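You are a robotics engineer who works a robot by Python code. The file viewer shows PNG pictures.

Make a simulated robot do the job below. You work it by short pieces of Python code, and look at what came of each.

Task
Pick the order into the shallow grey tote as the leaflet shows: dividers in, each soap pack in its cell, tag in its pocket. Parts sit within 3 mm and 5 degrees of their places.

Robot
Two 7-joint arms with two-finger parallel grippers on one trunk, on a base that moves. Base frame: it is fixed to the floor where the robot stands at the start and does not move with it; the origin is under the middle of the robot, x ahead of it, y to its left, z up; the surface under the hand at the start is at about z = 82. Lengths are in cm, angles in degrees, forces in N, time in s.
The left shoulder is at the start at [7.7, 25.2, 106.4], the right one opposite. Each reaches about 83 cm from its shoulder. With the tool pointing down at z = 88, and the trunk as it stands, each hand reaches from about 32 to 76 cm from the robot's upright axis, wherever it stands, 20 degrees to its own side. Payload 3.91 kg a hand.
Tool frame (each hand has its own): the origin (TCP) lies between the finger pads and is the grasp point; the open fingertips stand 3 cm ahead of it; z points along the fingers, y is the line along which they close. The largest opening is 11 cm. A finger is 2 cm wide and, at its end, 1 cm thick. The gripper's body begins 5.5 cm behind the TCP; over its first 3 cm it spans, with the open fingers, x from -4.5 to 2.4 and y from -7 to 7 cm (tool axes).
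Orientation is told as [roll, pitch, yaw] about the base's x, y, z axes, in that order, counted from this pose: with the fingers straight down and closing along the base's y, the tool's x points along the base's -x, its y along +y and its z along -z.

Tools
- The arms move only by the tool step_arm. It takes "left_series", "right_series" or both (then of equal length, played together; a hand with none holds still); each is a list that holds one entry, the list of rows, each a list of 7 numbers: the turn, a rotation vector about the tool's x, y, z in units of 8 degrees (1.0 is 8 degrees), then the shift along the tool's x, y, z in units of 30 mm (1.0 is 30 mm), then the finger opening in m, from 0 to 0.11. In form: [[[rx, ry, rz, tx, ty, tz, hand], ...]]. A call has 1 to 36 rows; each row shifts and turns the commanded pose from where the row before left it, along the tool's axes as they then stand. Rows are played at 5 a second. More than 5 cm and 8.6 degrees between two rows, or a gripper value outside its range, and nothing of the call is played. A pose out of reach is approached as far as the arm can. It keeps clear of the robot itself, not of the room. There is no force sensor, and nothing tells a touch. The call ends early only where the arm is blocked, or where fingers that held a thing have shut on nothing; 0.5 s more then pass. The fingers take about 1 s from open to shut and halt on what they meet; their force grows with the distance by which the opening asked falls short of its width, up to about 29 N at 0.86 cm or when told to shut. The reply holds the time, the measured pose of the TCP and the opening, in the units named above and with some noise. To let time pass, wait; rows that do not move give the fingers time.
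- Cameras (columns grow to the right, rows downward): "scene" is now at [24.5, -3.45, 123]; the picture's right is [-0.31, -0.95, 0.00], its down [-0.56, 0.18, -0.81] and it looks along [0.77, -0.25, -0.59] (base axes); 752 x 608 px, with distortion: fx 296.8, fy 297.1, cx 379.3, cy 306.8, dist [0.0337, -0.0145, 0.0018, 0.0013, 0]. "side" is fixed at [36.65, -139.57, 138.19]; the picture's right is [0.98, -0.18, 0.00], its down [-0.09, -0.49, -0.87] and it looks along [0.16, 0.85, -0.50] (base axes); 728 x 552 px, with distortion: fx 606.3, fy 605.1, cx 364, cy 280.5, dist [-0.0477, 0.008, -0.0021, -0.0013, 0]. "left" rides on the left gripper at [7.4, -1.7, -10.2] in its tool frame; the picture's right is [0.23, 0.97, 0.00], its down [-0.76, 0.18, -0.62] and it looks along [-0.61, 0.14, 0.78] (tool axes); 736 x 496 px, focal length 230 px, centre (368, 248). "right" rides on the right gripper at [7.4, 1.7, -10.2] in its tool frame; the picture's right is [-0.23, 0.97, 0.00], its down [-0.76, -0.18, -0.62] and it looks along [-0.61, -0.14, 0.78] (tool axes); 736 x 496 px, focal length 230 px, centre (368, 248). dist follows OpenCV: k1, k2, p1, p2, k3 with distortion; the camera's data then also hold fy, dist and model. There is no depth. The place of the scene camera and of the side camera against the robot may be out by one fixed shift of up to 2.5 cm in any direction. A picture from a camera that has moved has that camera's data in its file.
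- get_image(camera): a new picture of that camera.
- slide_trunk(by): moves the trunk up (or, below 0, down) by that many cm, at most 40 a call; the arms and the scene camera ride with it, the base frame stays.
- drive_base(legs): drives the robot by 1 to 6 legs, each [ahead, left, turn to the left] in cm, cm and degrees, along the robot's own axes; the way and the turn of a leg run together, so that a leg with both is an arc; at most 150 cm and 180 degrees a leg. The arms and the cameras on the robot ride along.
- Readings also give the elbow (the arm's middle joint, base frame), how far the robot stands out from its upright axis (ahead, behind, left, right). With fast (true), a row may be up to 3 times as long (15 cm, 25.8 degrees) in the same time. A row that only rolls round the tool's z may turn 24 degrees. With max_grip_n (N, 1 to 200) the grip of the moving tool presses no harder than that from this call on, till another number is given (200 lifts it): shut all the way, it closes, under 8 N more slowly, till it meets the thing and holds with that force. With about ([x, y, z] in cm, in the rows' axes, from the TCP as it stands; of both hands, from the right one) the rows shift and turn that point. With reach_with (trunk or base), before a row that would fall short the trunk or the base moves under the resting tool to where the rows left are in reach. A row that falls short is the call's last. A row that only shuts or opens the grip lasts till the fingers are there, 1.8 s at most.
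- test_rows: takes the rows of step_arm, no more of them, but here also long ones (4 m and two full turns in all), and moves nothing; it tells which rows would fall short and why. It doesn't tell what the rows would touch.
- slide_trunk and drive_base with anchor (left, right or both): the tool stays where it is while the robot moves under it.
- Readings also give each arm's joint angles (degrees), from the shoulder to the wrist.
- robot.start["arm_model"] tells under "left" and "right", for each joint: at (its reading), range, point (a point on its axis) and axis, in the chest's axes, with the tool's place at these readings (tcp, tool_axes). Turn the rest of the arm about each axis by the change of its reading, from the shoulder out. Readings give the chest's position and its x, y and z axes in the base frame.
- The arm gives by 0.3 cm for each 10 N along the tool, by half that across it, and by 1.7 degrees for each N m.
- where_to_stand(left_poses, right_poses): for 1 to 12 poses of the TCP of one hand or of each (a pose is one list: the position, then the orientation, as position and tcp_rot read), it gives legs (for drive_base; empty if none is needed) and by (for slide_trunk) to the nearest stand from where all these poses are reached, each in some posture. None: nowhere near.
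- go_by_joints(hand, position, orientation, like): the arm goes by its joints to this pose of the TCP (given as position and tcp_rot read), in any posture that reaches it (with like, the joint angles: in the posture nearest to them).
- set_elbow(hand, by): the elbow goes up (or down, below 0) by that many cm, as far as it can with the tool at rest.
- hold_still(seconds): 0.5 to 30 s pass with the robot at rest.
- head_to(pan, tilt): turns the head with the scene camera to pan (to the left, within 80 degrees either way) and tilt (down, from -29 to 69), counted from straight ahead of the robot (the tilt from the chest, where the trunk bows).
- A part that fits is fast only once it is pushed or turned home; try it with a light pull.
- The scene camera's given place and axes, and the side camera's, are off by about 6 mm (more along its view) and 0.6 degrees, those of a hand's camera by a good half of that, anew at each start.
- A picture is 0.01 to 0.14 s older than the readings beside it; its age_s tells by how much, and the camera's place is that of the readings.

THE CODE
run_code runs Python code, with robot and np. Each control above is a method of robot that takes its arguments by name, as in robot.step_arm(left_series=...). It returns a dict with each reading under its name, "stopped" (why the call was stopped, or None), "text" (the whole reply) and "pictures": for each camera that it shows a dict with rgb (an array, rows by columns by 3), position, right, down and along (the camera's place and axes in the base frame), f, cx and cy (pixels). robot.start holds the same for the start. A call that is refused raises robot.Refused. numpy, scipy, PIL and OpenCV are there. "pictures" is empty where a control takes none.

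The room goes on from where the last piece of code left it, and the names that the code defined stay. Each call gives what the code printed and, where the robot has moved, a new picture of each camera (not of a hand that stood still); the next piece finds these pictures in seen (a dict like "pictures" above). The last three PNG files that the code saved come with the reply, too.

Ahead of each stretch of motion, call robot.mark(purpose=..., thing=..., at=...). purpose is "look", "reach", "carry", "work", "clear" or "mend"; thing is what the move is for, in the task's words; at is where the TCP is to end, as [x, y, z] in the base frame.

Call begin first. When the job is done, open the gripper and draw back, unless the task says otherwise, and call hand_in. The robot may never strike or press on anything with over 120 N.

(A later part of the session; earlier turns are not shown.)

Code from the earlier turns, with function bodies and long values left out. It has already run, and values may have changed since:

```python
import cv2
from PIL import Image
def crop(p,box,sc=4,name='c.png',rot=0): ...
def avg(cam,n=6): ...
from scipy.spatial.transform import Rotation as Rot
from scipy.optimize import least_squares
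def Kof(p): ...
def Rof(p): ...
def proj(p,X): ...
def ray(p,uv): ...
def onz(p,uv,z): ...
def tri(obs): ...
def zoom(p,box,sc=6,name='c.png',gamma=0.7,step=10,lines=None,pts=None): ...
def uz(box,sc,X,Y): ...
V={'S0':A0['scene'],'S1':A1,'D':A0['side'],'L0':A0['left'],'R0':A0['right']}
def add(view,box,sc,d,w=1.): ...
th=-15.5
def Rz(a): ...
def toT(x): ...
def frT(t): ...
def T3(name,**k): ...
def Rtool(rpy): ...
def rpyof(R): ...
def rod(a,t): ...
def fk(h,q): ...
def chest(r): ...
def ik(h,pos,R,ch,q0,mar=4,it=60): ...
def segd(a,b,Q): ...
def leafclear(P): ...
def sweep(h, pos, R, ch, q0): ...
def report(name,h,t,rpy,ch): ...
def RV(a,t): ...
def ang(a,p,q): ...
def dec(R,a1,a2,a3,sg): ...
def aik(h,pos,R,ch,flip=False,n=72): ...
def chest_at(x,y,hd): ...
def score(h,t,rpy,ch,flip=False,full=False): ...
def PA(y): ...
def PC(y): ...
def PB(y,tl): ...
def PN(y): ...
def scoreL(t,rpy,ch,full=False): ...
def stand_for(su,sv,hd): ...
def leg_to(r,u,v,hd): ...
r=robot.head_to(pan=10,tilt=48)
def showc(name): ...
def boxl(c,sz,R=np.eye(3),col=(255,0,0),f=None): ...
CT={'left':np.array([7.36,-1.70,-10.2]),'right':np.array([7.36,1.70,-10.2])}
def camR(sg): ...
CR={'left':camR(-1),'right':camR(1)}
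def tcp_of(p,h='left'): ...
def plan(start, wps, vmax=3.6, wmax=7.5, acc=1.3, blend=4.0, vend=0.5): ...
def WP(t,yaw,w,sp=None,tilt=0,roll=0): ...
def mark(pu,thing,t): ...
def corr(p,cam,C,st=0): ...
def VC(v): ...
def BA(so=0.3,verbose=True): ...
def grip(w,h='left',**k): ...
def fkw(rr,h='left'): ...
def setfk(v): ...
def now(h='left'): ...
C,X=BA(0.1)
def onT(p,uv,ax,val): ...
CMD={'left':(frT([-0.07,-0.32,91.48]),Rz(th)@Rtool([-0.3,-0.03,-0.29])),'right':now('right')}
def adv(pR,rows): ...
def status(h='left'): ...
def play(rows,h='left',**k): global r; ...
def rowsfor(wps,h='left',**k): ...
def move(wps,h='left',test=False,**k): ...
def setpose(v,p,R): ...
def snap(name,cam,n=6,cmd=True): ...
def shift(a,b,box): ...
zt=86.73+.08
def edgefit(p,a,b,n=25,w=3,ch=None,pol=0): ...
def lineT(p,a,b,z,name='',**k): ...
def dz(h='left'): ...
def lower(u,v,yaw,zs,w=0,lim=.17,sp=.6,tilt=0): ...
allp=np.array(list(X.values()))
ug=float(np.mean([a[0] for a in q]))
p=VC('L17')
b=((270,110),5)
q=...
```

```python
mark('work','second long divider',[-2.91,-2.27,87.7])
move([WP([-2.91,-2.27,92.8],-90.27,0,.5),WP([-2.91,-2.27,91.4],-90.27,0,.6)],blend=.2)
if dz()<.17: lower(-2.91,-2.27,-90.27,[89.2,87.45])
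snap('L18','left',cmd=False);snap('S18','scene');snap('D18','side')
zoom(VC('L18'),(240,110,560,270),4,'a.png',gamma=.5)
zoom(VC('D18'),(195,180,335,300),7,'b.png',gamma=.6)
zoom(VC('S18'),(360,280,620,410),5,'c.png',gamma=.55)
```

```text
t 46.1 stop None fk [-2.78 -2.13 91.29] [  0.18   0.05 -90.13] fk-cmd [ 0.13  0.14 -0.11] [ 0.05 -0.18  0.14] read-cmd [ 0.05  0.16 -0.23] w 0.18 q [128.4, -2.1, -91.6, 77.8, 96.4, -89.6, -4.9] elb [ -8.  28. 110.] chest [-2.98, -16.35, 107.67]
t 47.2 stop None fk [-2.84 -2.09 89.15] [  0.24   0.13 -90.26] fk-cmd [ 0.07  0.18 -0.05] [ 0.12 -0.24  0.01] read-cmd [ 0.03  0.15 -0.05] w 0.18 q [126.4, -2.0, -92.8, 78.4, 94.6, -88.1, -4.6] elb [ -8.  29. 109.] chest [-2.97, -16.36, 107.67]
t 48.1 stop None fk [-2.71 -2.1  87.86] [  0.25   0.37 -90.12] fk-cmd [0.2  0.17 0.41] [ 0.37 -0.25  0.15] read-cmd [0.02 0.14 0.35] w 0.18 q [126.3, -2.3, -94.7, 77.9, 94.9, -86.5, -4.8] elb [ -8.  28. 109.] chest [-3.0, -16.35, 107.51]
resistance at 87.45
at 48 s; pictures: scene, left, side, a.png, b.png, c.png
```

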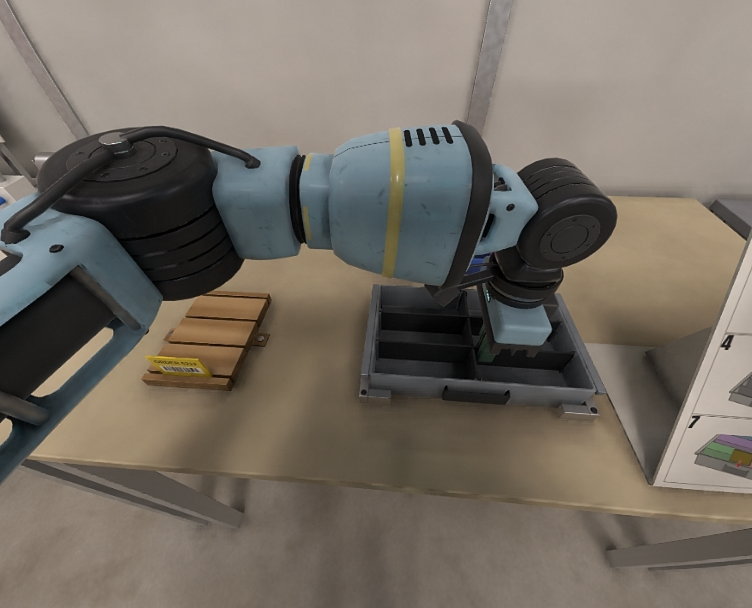

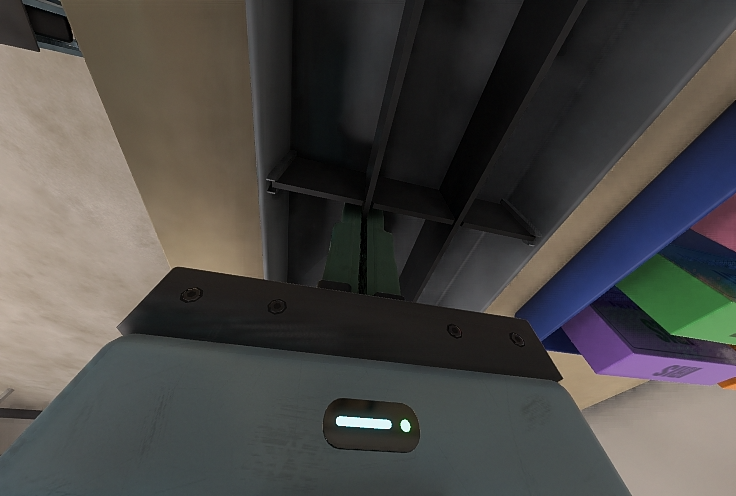

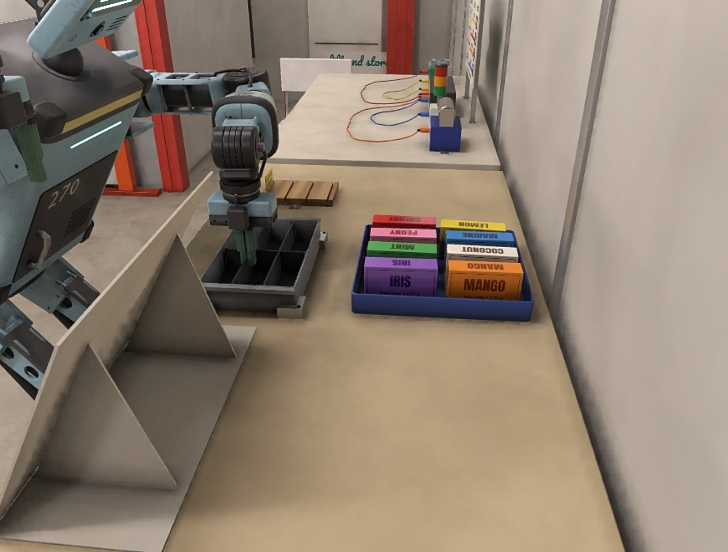

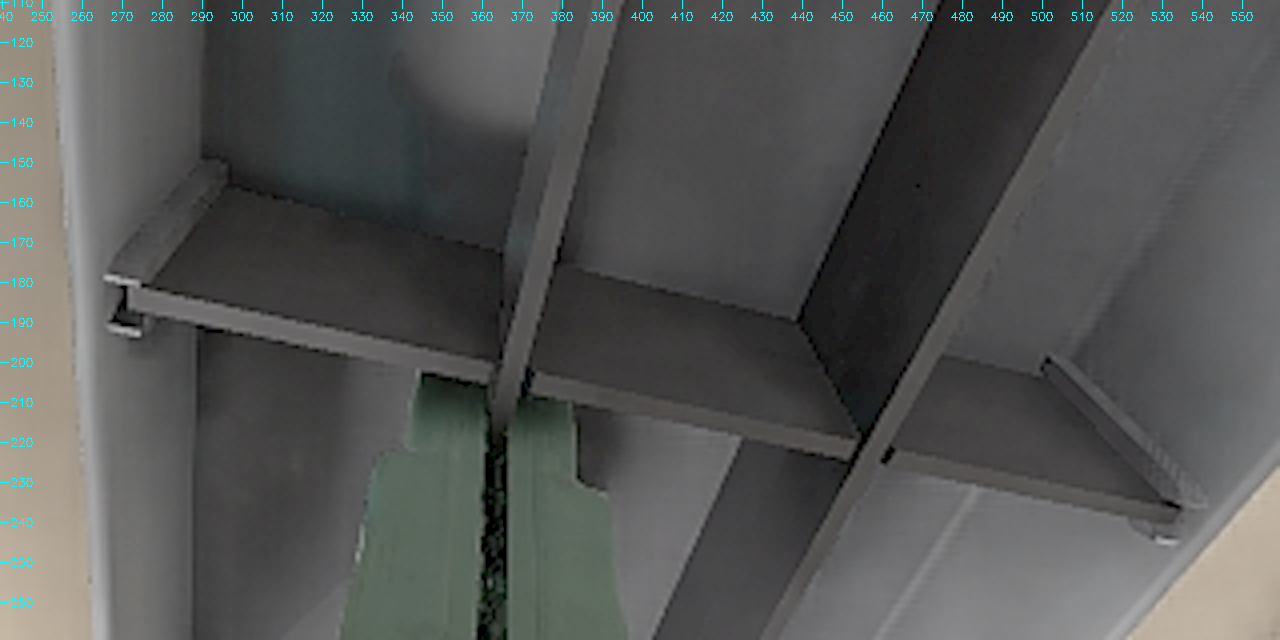

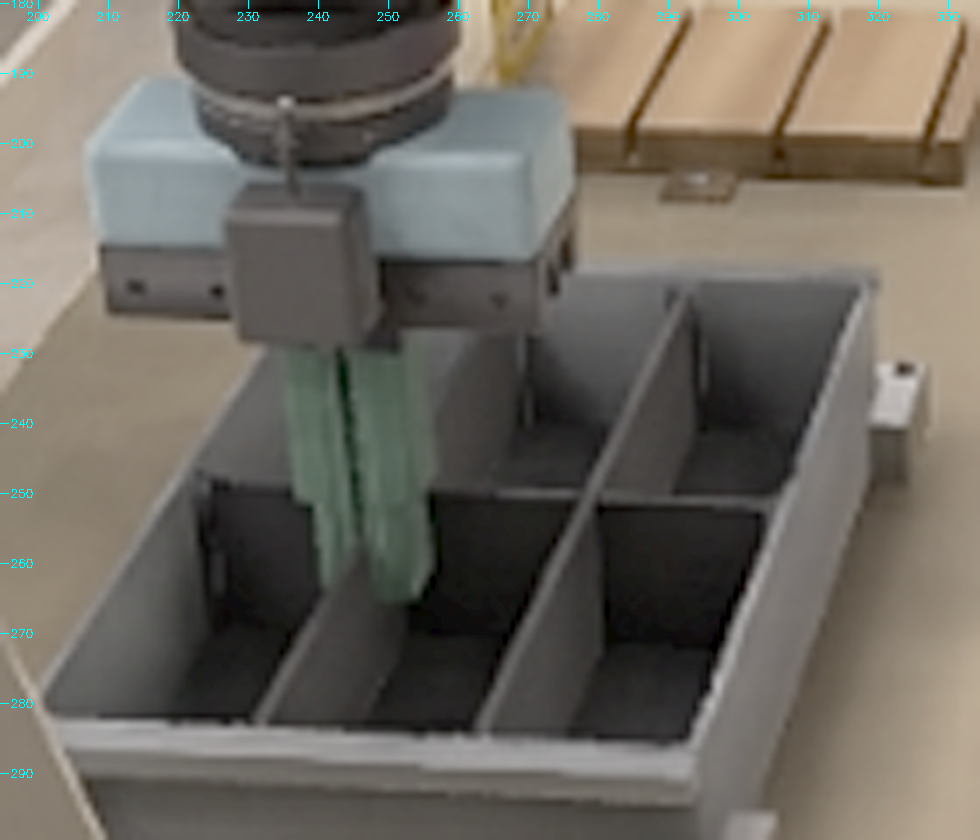

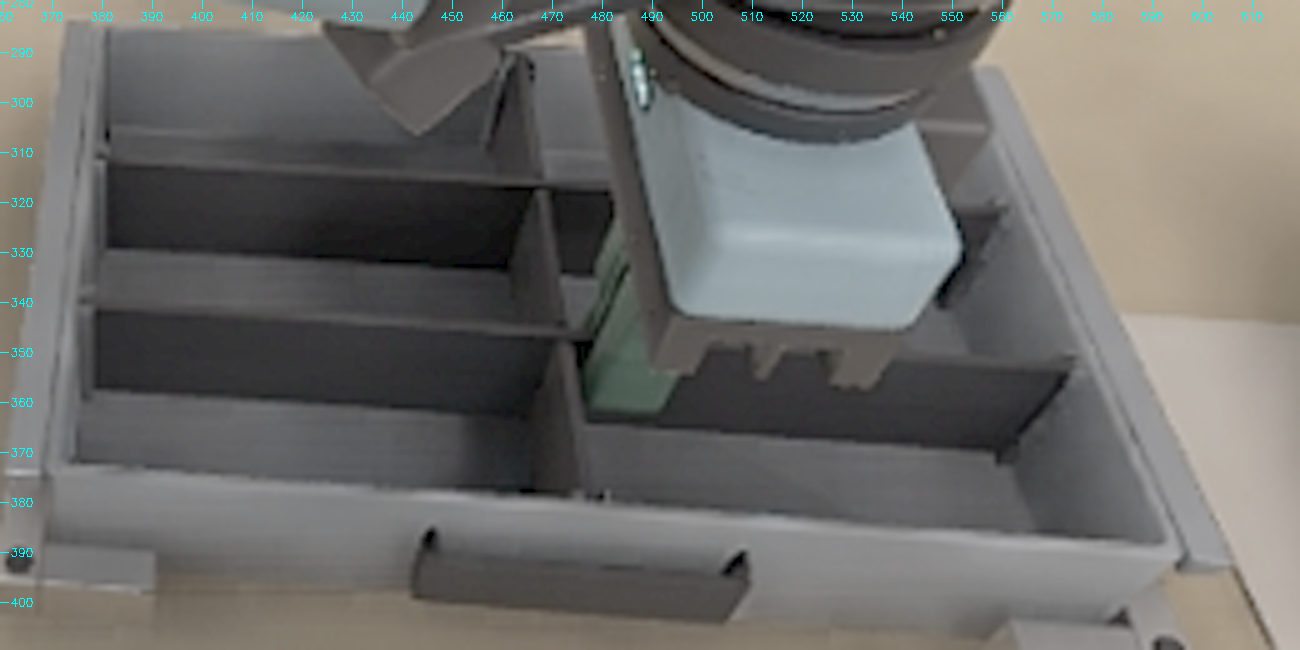

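```python
PKS={}
for n in ['marine','mango','iris','lemon','mint','peony','cherry','coco']:
    q=np.array([toT(X[n+c]) for c in['FR','FL','BL','BR']]); d=(q[2]+q[3]-q[0]-q[1])/2; w=(q[1]+q[2]-q[0]-q[3])/2
    PKS[n]=(q.mean(0),np.degrees(np.arctan2(d[1],d[0])))
    print(n,q.mean(0),np.linalg.norm(d).round(2),np.linalg.norm(w).round(2),PKS[n][1].round(1))
b=stand_for(-20.5,29.5,-50);print(b,toT([b[0],b[1],0]));c=chest_at(*b)
for n,t,y,tl in[('marine',[36,4,90.6],0,15),('marine',[36,4,99],0,15),('mango',[37,-8.2,90.4],0,30),('mango',[37,-8.2,99],0,30),('lemon',[38,8.6,99],-4,15),('iris',[25,-8,99],0,0),('c',[5.2,8,90.6],-90,15),('c',[5.2,8,97],-90,15),('c',[5.2,-5,90.6],-90,30),('c',[5.2,-5,97],-90,30),('c',[-.2,6.4,90.6],-90,0),('c',[-.2,-6.4,90.6],-90,15),('c',[-5.6,6.4,90.6],-90,0),('c',[-5.6,6.4,99],-90,0),('c',[-5.6,-7,90.6],-90,0),('park',[8,4,99],0,15)]:
    print(n,t,scoreL(t,[0,-tl,th+y],c,True))
print('park at A',scoreL([8,4,99],[0,-15,th],chest(r),True))
print('legs',toT(onz(VC('S2'),(615,558),0)),toT(onz(VC('S2'),(240,520),0)))
```

```text
marine [39.22  3.7  89.49] 12.35 3.53 -0.1
mango [39.2  -8.3  89.46] 12.15 3.51 0.2
iris [25.17 -8.2  89.5 ] 12.17 3.54 0.8
lemon [38.32  8.41 89.52] 12.18 3.54 -3.9
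mint [25.2  -2.24 89.51] 12.2 3.62 -1.2
peony [25.22  3.79 89.53] 12.22 3.53 1.1
cherry [25.21  9.8  89.54] 12.07 3.52 -0.9
coco [39.18 -2.27 89.53] 12.17 3.54 -2.0
(np.float64(1.059496242727345), np.float64(-14.788742658460022), -50) [-41.36  13.21   0.  ]
marine [36, 4, 90.6] (np.float64(29.0), array([ 139.,   36., -118.,   64.,   97.,  -72.,   60.]), array([ 12.,  28., 113.]))
marine [36, 4, 99] (np.float64(29.0), array([ 140.,   36., -104.,   59.,   91.,  -86.,   57.]), array([ 12.,  28., 114.]))
mango [37, -8.2, 90.4] (np.float64(23.0), array([ 131.,   18., -111.,   47.,   81.,  -69.,   69.]), array([ 10.,  17., 110.]))
mango [37, -8.2, 99] (np.float64(20.0), array([124.,  16., -72.,  43.,  52., -88.,  58.]), array([ 10.,  16., 109.]))
lemon [38, 8.6, 99] (np.float64(30.0), array([ 140.,   41., -103.,   60.,   91.,  -85.,   48.]), array([ 12.,  31., 114.]))
iris [25, -8, 99] (np.float64(26.0), array([ 144.,   18., -115.,   52.,  117.,  -89.,   64.]), array([  9.,  19., 117.]))
c [5.2, 8, 90.6] (np.float64(10.0), array([110.,  63., -71., 134.,  88., -85.,  14.]), array([ 10.,  43., 104.]))
c [5.2, 8, 97] (np.float64(13.0), array([111.,  59., -59., 131.,  96., -95.,  16.]), array([ 11.,  41., 104.]))
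c [5.2, -5, 90.6] (np.float64(21.0), array([131.,  48., -99., 123.,  82., -56.,  23.]), array([ 12.,  34., 110.]))
c [5.2, -5, 97] (np.float64(22.0), array([133.,  48., -90., 122.,  91., -65.,  21.]), array([ 12.,  34., 111.]))
c [-0.2, 6.4, 90.6] (np.float64(11.0), array([122.,  48., -84., 133.,  95., -95.,  30.]), array([ 13.,  34., 107.]))
c [-0.2, -6.4, 90.6] (np.float64(24.0), array([134.,  34., -99., 120.,  90., -70.,  31.]), array([ 12.,  27., 112.]))
c [-5.6, 6.4, 90.6] (np.float64(4.0), array([127.,  42., -87., 140.,  97., -91.,  42.]), array([ 13.,  31., 109.]))
c [-5.6, 6.4, 99] (np.float64(8.0), array([ 129.,   40.,  -71.,  136.,  110., -102.,   43.]), array([ 13.,  30., 111.]))
c [-5.6, -7, 90.6] (np.float64(29.0), array([136.,  21., -98., 115., 100., -82.,  37.]), array([ 10.,  19., 114.]))
park [8, 4, 99] (np.float64(22.0), array([148.,  45., -99., 122.,  96., -93., 110.]), array([ 11.,  34., 117.]))
park at A (np.float64(28.0), array([141.,   5., -98.,  73.,  95., -85.,  73.]), array([ -9.,  32., 117.]))
legs [-16.36 -60.24   0.  ] [-16.04  58.01   0.  ]
at 48 s; pictures: none, as the robot has not moved
```

```python
mark('clear','second long divider',[-2.91,-2.27,93])
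play(rowsfor([WP([-2.91,-2.27,87.8],-90.27,0,.5)])+[[0,0,0,0,0,0,.02]])
mark('reach','blue soap pack (MARINE)',[35.5,3.7,90.6])
move([WP([-2.91,-2.27,94],-90.27,2.0),WP([10,3.7,99],0,4.3,tilt=15)],blend=2.5)
snap('L19','left');snap('S19','scene');snap('D19','side')
leg=leg_to(r,-41.4,13.2,-50);print(leg)
r=robot.drive_base(legs=[leg],anchor='left');print(r['text']);status()
```

```text
t 48.8 stop None fk [-2.73 -2.08 87.61] [  0.11   0.41 -90.12] fk-cmd [ 0.18  0.19 -0.19] [ 0.41 -0.11  0.15] read-cmd [ 0.2   0.07 -0.21] w 2.0 q [126.1, -2.3, -94.8, 77.9, 94.8, -86.4, -4.8] elb [ -8.  28. 108.] chest [-2.98, -16.35, 107.51]
t 52.6 stop None fk [10.1  3.8 98.9] [  0.29 -15.01  -0.04] fk-cmd [ 0.1  0.1 -0.1] [ 0.28 -0.01  0.03] read-cmd [ 0.02  0.27 -0.02] w 4.39 q [137.1, 2.9, -94.2, 66.2, 91.0, -87.7, 68.5] elb [ -9.  31. 115.] chest [-2.98, -16.35, 107.53]
[8.246172904220888, 5.507553630651347, -29.2]
time_s: 57.6
left_position: [47.97, -37.8, 98.84]
left_tcp_rot: [0.2, -15.2, -16.0]
left_width: 4.39
left_joint angles: [145.3, 45.0, -97.8, 118.0, 93.9, -94.5, 105.8]
left_elbow: [57.16, -9.14, 116.0]
right_position: [-10.99, -67.79, 113.29]
right_tcp_rot: [-0.1, -0.1, -50.5]
right_width: 10.99
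right_joint angles: [48.0, 118.6, 12.3, 112.3, 127.8, -103.7, 26.2]
right_elbow: [-36.65, -53.49, 123.1]
trunk travel left (down, up): [-32.8, 18.7]
robot x, y, heading: [0.94, -14.83, -50.2]
stands out: [51.6, 31.1, 53.4, 62.0]
chest position: [4.97, -19.01, 107.62]
chest axes: [[0.5395, -0.653, -0.5315], [0.7709, 0.6369, -0.0001], [0.3386, -0.4097, 0.8471]]
head pan, tilt: [10.1, 48.0]
t 57.6 stop None fk [ 9.89  3.63 98.98] [  0.1  -15.19  -0.46] fk-cmd [-0.11 -0.07 -0.02] [ 0.1  -0.19 -0.43] read-cmd [-0.   -0.13 -0.16] w 4.39 q [145.3, 45.0, -97.8, 118.0, 93.9, -94.5, 105.8] elb [ 11.  34. 116.] chest [4.97, -19.01, 107.62]
at 58 s; pictures: scene, right, left, side
```

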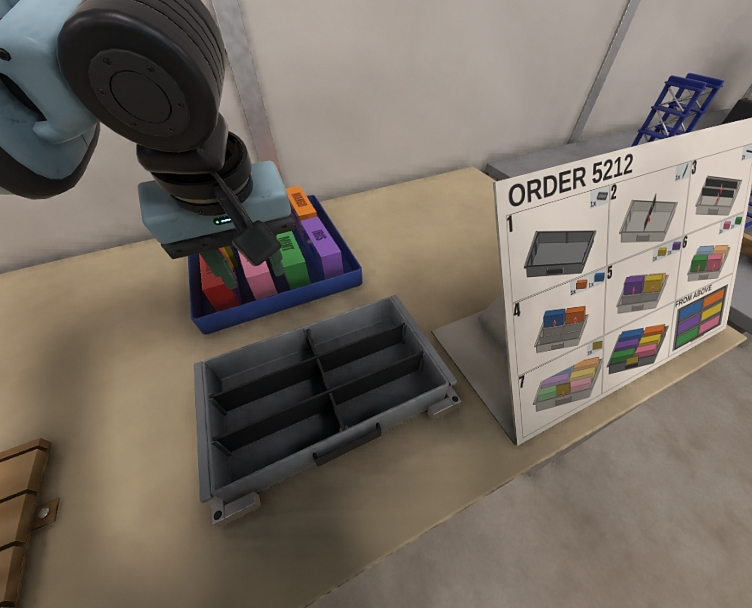

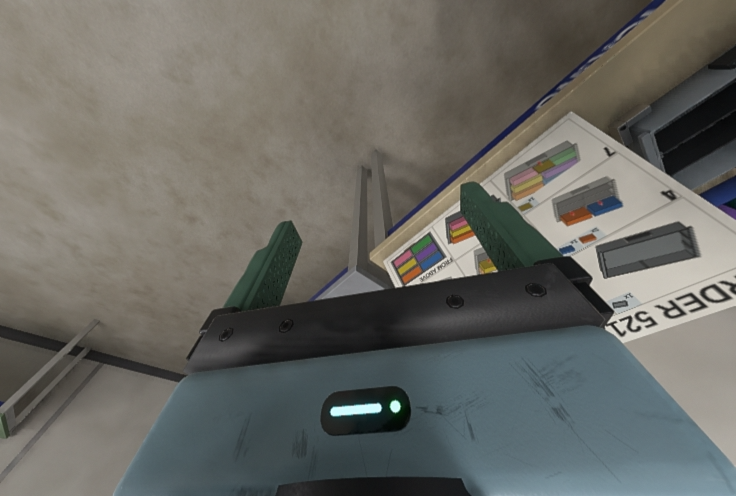

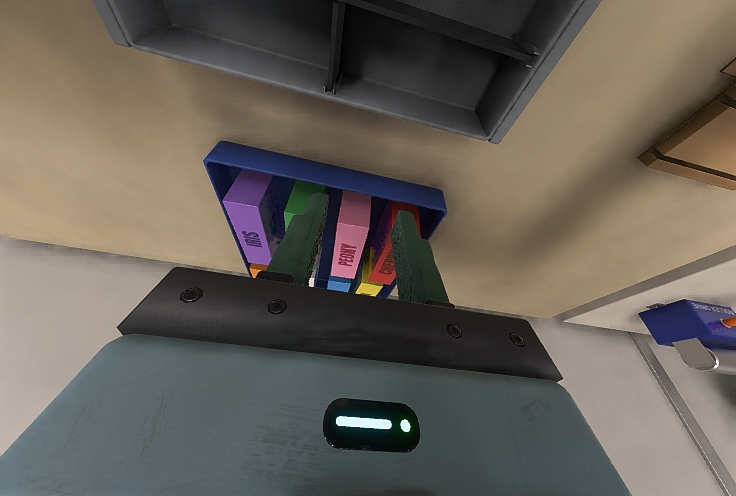

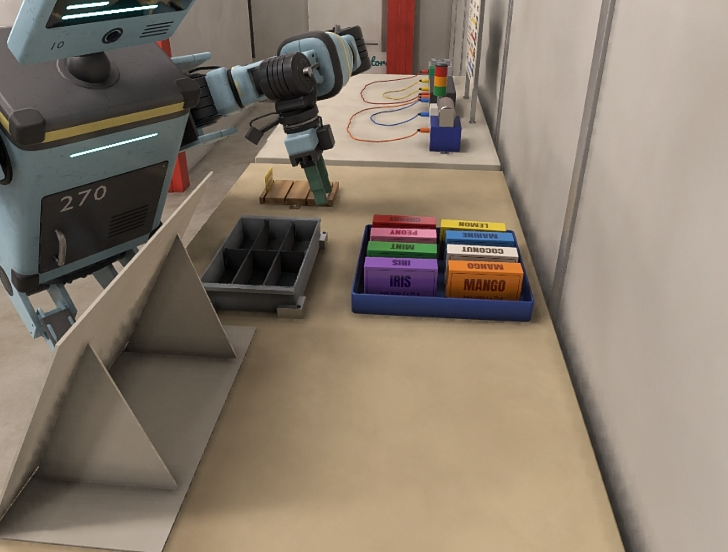

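```python
snap('L20','left');snap('S20','scene',12);snap('D20','side')
src=np.float32([[496,181],[790,116],[727,327],[519,444]])
M=cv2.getPerspectiveTransform(src,np.float32([[0,0],[1300,0],[1300,950],[0,950]]))
Image.fromarray(cv2.warpPerspective(V['S20']['rgb'],M,(1300,950),flags=cv2.INTER_LANCZOS4)).save('a.png')
for nm,bx in dict(toteBL=(470,115,520,150),toteBR=(100,20,150,55),trayR=(195,135,245,180),trayL=(425,180,455,215),peony=(335,190,375,280),far=(635,292,730,350)).items(): print(nm,shift('L19','L20',bx))
print('side hand',shift('D19','D20',(284,125,335,175)))
allp=np.array(list(X.values()))
zoom(VC('L20'),(190,125,460,305),5,'b.png',pts=allp,gamma=.7)
zoom(VC('L19'),(190,125,460,305),5,'c.png',pts=allp,gamma=.7)
```

```text
toteBL [4.01 1.42 0.93]
toteBR [7.29 5.73 0.99]
trayR [4.76 2.31 0.99]
trayL [2.83 1.22 0.99]
peony [3.1  0.98 0.99]
far [5.45 0.41 0.99]
side hand [-1.13  0.57  0.99]
at 58 s; pictures: a.png, b.png, c.png
```

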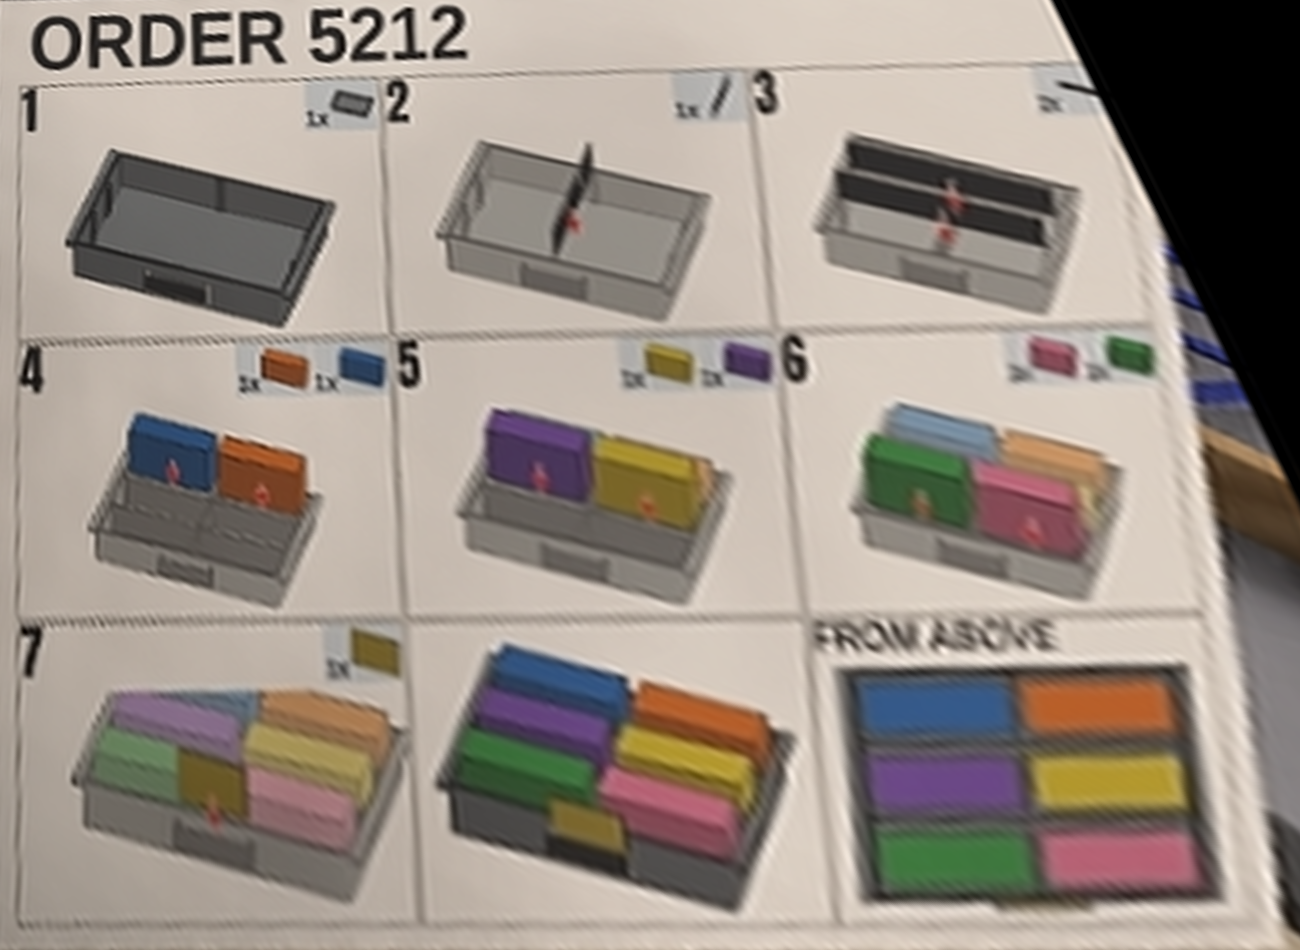

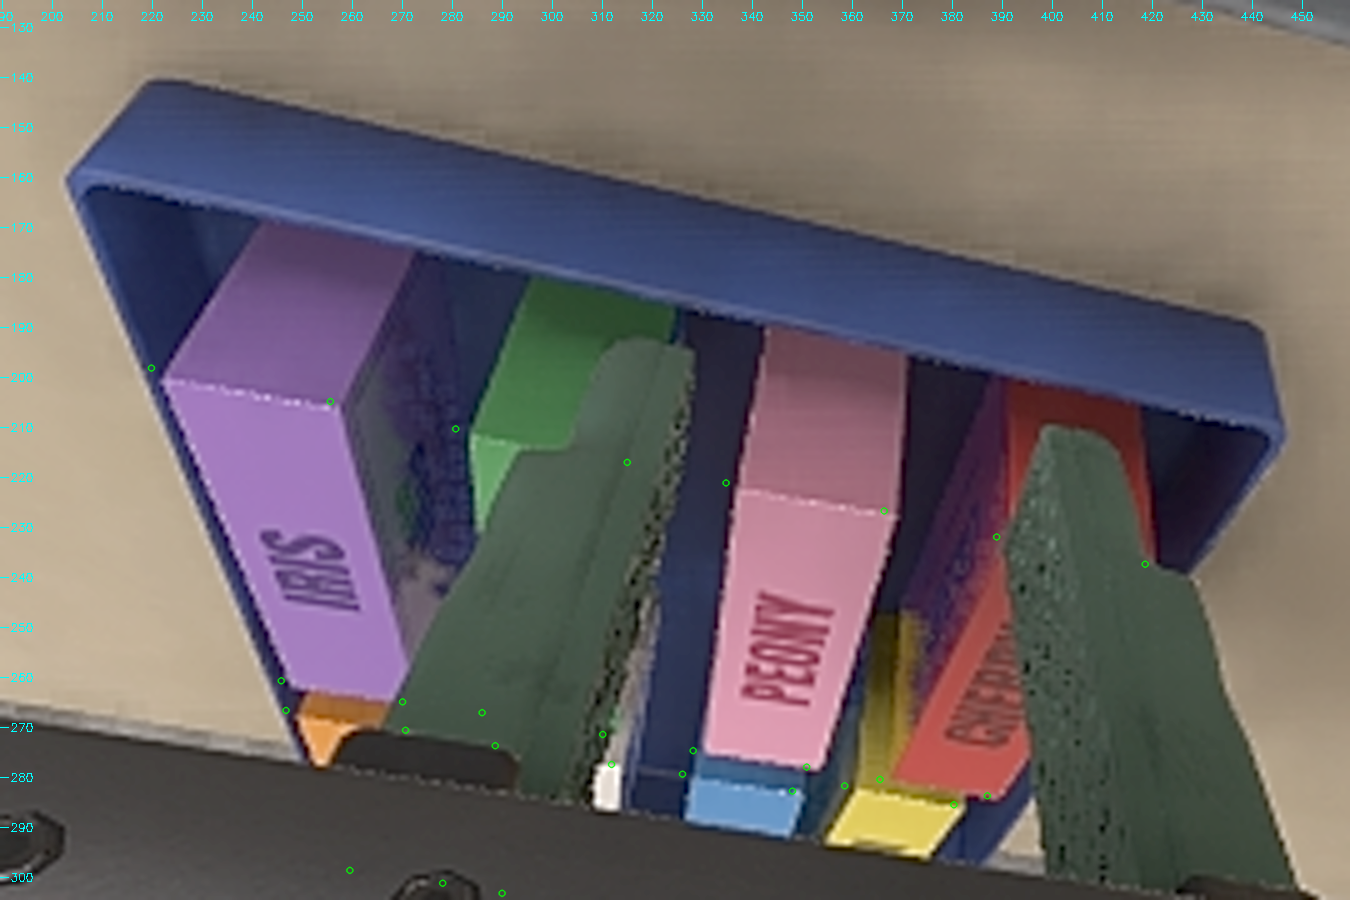

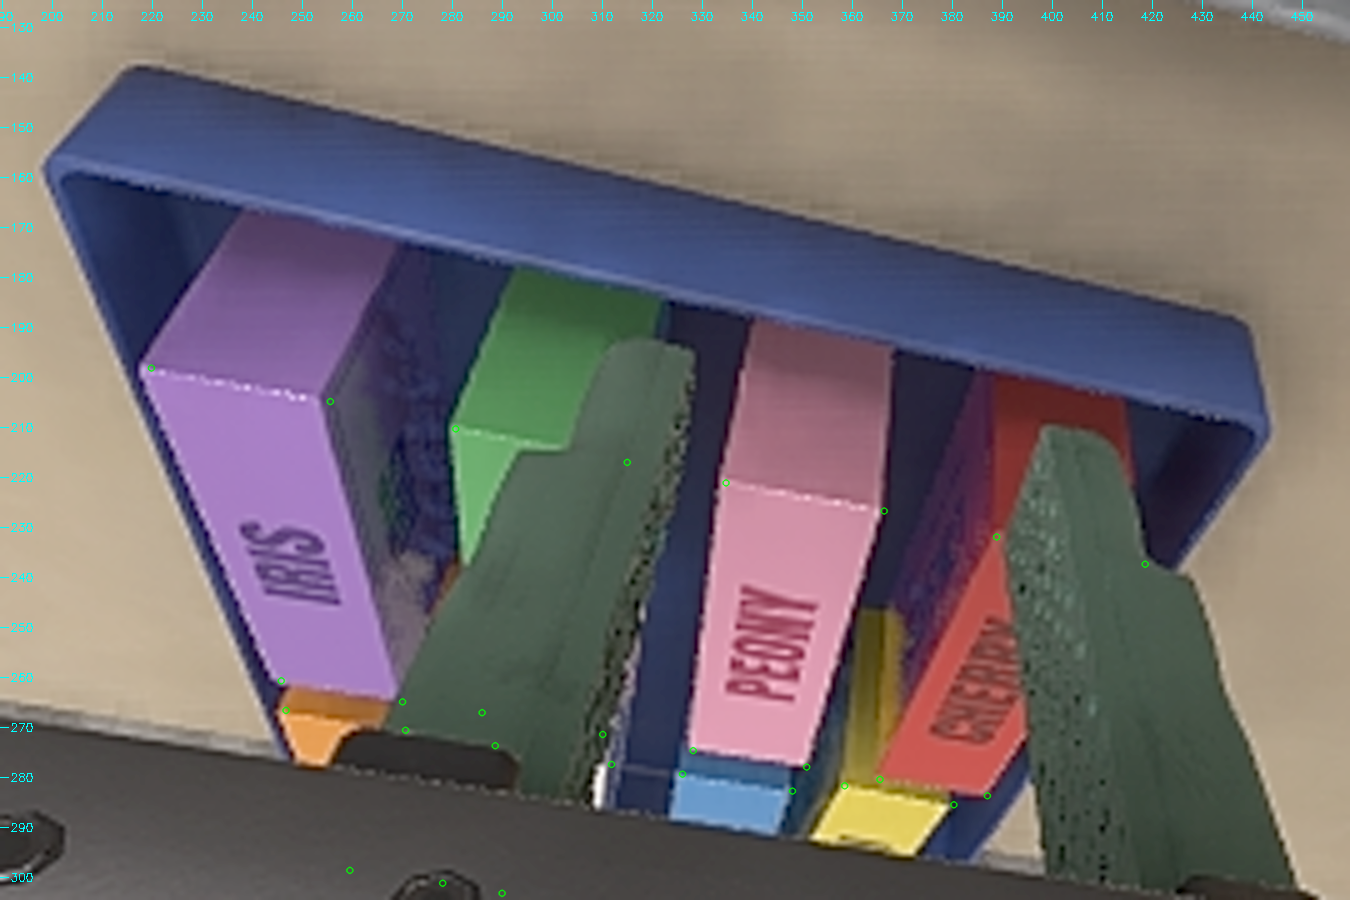

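```python
CMD['left']=now()
def TIP(t,yaw,w,sp=None,tilt=0):
    o=list(WP(t,yaw,w,sp,tilt));o[0]=o[0]-3*o[1][:,2];return tuple(o)
def tipT(): return toT(CMD['left'][0]+3*CMD['left'][1][:,2])
mark('reach','blue soap pack (MARINE)',toT(TIP([38,3.7,87.75],0,4,tilt=15)[0]))
move([TIP([31,3.65,93.5],-.1,3.9,tilt=15),TIP([34.6,3.65,90.5],-.1,3.9,tilt=15)])
snap('L21','left');snap('S21','scene');snap('D21','side')
zoom(VC('L21'),(270,120,470,295),6,'a.png',pts=allp,gamma=.7)
zoom(VC('D21'),(400,170,530,280),8,'b.png',pts=allp,gamma=.7)
```

```text
t 60.1 stop None fk [33.76  3.58 93.38] [  0.12 -15.19  -0.41] fk-cmd [-0.06 -0.08 -0.02] [ 0.12 -0.19 -0.28] read-cmd [-0.05 -0.03 -0.15] w 4.07 q [132.9, 39.5, -100.2, 68.7, 85.3, -83.3, 63.8] elb [ 12.  30. 111.] chest [4.87, -19.07, 107.64]
at 60 s; pictures: scene, left, side, a.png, b.png
```

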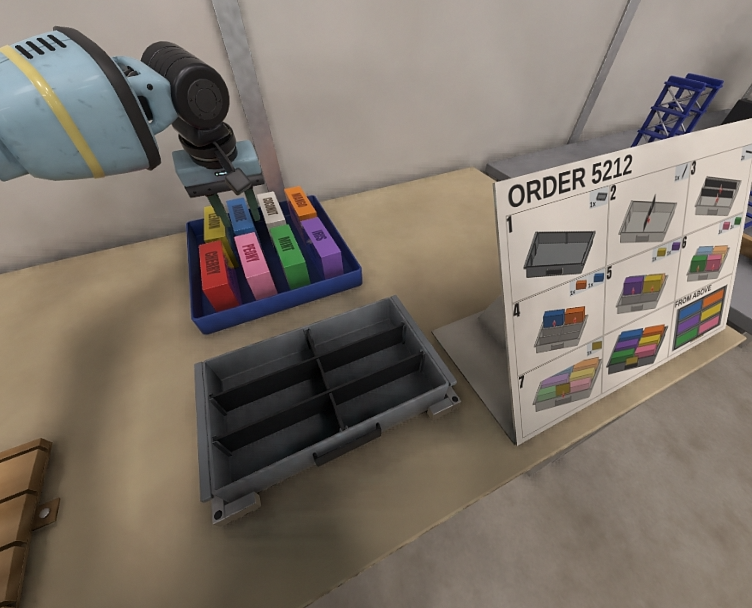

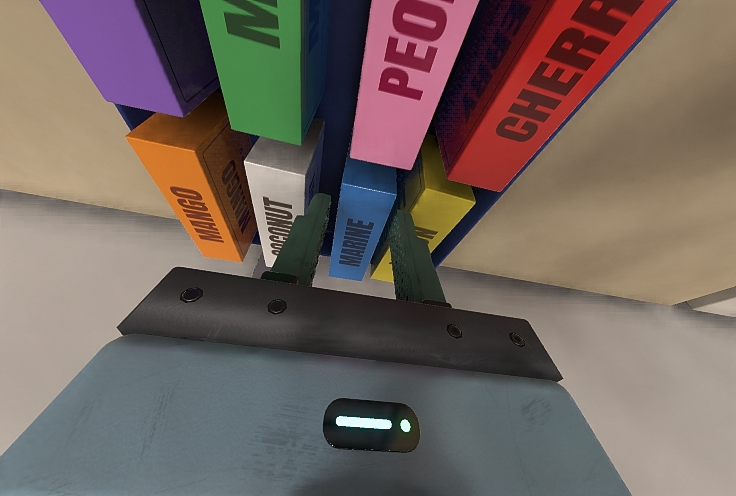

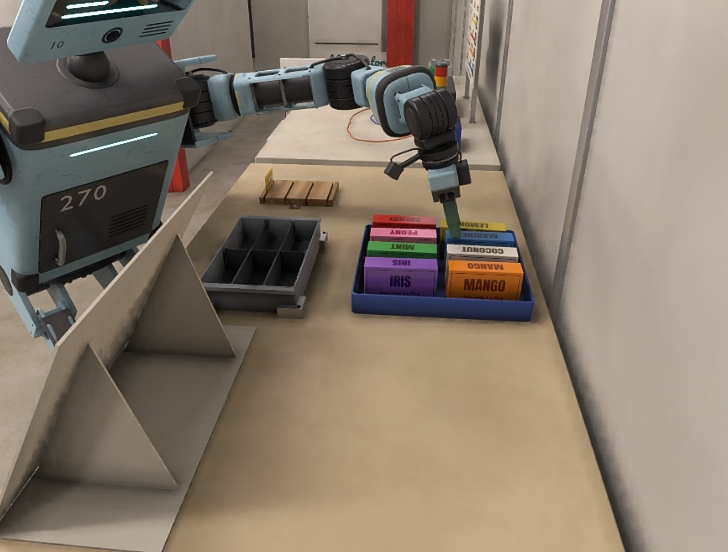

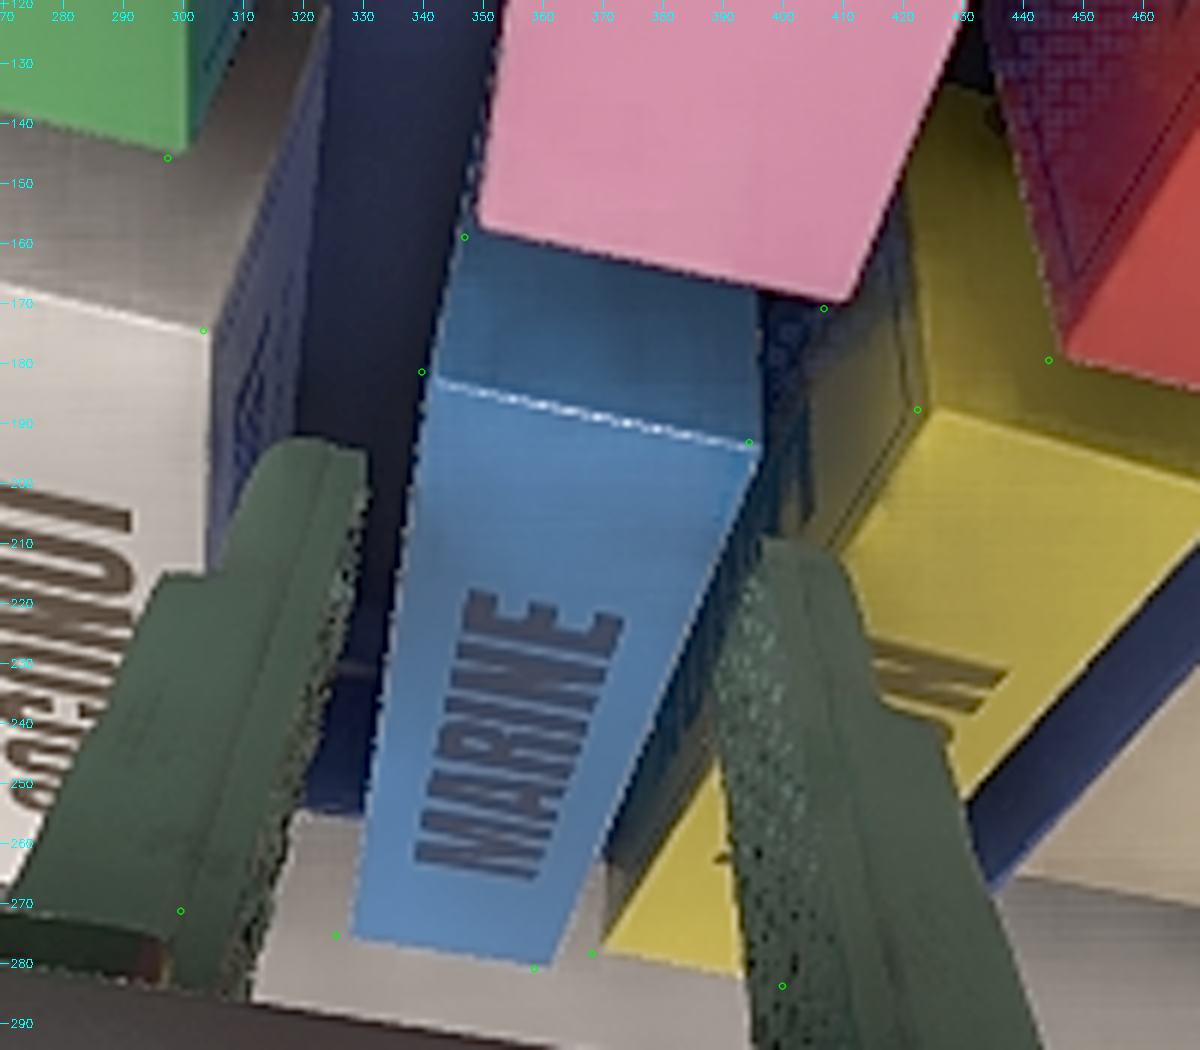

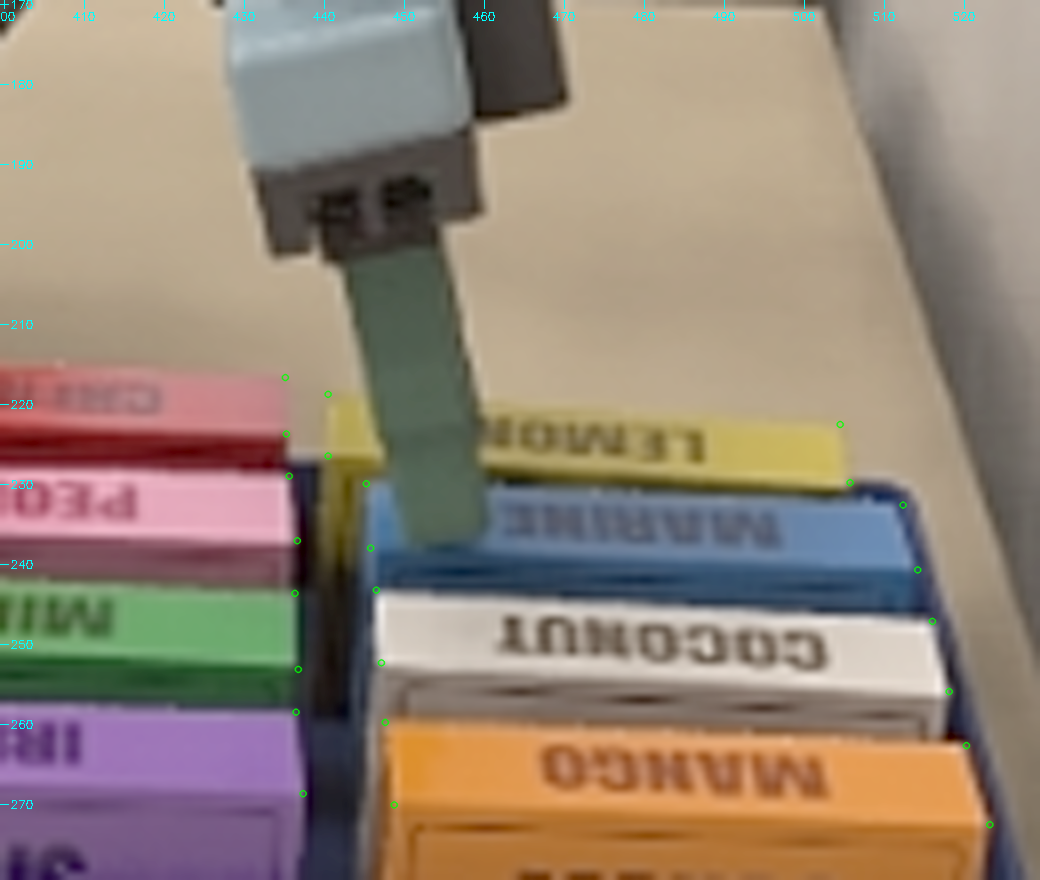

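```python
PL,PW,PH=12.2,3.54,7.0
def corners(c,yaw,L=None,W=None):
    L=L or PL;W=W or PW
    return np.array([np.array(c)+Rz(yaw)@np.array([a*L/2,b*W/2,0]) for a,b in[(-1,-1),(-1,1),(1,1),(1,-1)]])
p=VC('L21');b=((270,120),6)
pk=dict(marineFR=(433,379),marineFL=(761,447),marineBL=(551,967),marineBR=(352,936),lemonFR=(933,407),lemonBR=(603,950),peonyBR=(477,227),peonyBL=(845,304),mintBL=(188,153),cocoFL=(211,332),cherryBR=(1063,358))
for n,q in pk.items(): print(n,onT(p,uz(*b,*q),2,89.5),toT(X[n]))
px={n:uz(*b,*q) for n,q in pk.items()}
def pnp(v,pts,sig=(.3,.4),w=.7):
    p0,R0=tcp_of(V[v])
    def pose(x): return p0+Rz(th)@x[:3],Rot.from_rotvec(Rz(th)@x[3:],degrees=True).as_matrix()@R0
    def res(x):
        pp,R=pose(x);q=dict(V[v]);q['position']=pp+R@CT['left'];q['right'],q['down'],q['along']=(R@CR['left']).T
        return np.r_[((proj(corr(q,'left',C,1),[a for a,b in pts])-np.array([b for a,b in pts]))/w).ravel(),x[:3]/sig[0],x[3:]/sig[1]]
    so=least_squares(res,np.zeros(6),loss='soft_l1');print('pnp delta',so.x,'res',(so.fun[:-6]*w).round(1));return pose(so.x)
pp=pnp('L21',[(X[n],q) for n,q in px.items()])
pt,Rt=CMD['left']
for nm,q in[('Lfinger inner',(765,538)),('Rfinger inner',(366,452))]:
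    d=ray(p,uz(*b,*q))@Rt;o=(p['position']-pt)@Rt;print(nm,o+d*(3-o[2])/d[2])
for nm,q in[('Lfinger outer',(868,650)),('Rfinger outer',(228,550)),('L step',(945,730)),('R step',(160,574))]:
    d=ray(p,uz(*b,*q))@Rt;o=(p['position']-pt)@Rt;print(nm,o+d*(1-o[0])/d[0])
zoom(VC('L21'),(90,80,290,280),5,'a.png',pts=allp,gamma=.8)
```

```text
marineFR [33.12  2.08 89.5 ] [33.04  1.95 89.52]
marineFL [33.08  5.62 89.5 ] [33.05  5.47 89.5 ]
marineBL [45.22  5.72 89.5 ] [45.45  5.46 89.45]
marineBR [45.25  2.2  89.5 ] [45.34  1.92 89.48]
lemonFR [32.11  7.15 89.5 ] [32.2   7.02 89.47]
lemonBR [44.32  6.46 89.5 ] [44.31  6.26 89.6 ]
peonyBR [31.28  2.26 89.5 ] [31.39  2.16 89.54]
peonyBL [31.19  5.85 89.5 ] [31.26  5.65 89.54]
mintBL [31.22 -0.4  89.5 ] [31.28 -0.58 89.54]
cocoFL [33.14 -0.2  89.5 ] [33.1  -0.27 89.54]
cherryBR [31.22  8.13 89.5 ] [31.23  7.97 89.58]
pnp delta [ 0.06 -0.14 -0.01 -0.08 -0.11 -0.32] res [ 0.3 -1.4  0.4 -1.1 -0.8  0.1 -0.7 -0.2 -0.  -0.   0.2  0.4  0.2  1.4 -1.   0.3 -1.2  0.7  0.9 -0.3  0.4 -0.2]
Lfinger inner [0.98 2.19 3.  ]
Rfinger inner [ 1.01 -2.11  3.  ]
Lfinger outer [1.   3.04 1.11]
Rfinger outer [ 1.   -3.04  0.64]
L step [ 1.    3.61 -0.01]
R step [ 1.   -3.49  0.06]
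at 60 s; pictures: a.png
```

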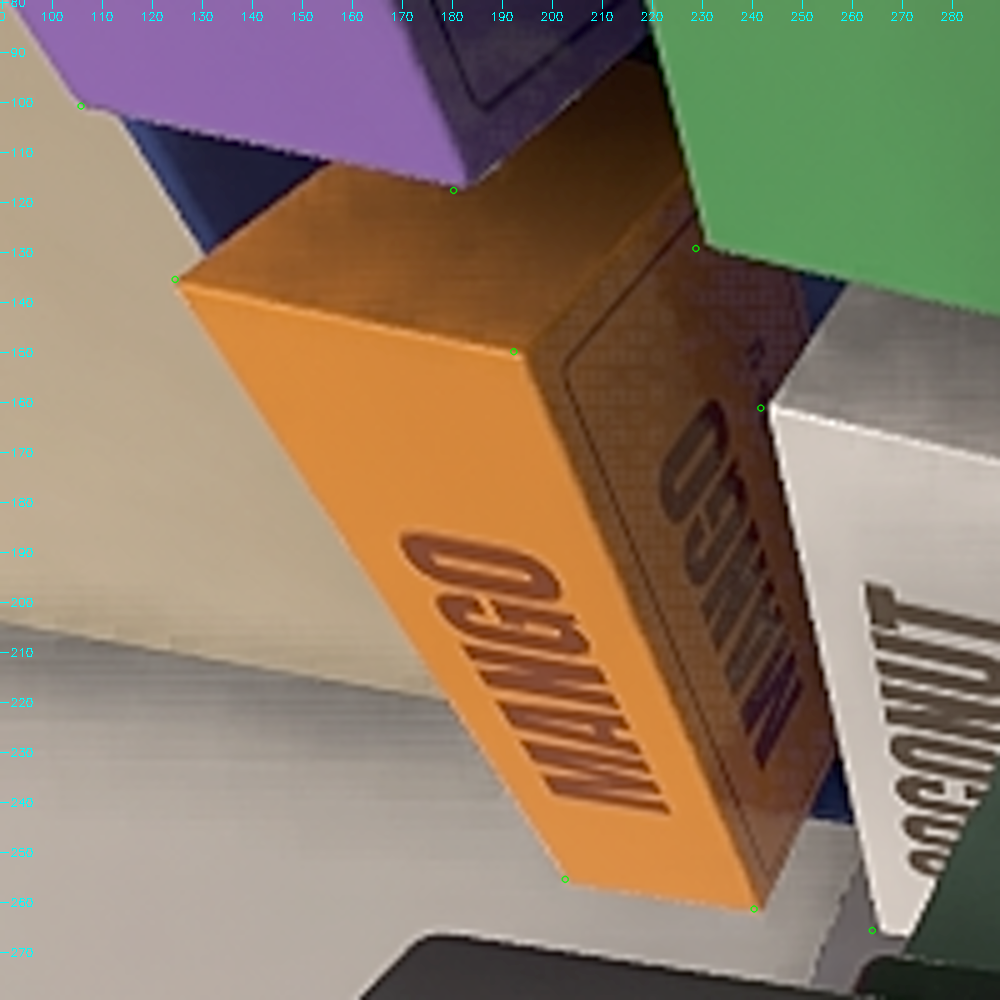

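```python
CMD['left']=pp
move([TIP([35.3,3.53,89.4],-.1,3.9,.6,tilt=15),TIP([37.6,3.52,87.68],-.1,3.9,.8,tilt=15)],blend=.5)
snap('L22','left');snap('D22','side')
print('lemon',shift('D21','D22',(478,217,510,230)),'marine',shift('D21','D22',(480,231,516,243)))
zoom(VC('L22'),(270,90,490,300),5,'a.png',pts=allp,gamma=.7)
```

```text
t 61.8 stop None fk [36.83  3.62 90.58] [  0.08 -15.16   0.02] fk-cmd [0.01 0.09 0.  ] [ 0.08 -0.16  0.15] read-cmd [-0.05  0.15 -0.03] w 4.07 q [129.4, 36.1, -101.3, 58.8, 85.8, -79.2, 58.4] elb [ 12.  27. 110.] chest [4.98, -19.04, 107.85]
lemon [ 0.14 -0.63  0.94] marine [-0.38  0.05  0.95]
at 62 s; pictures: scene, left, side, a.png
```

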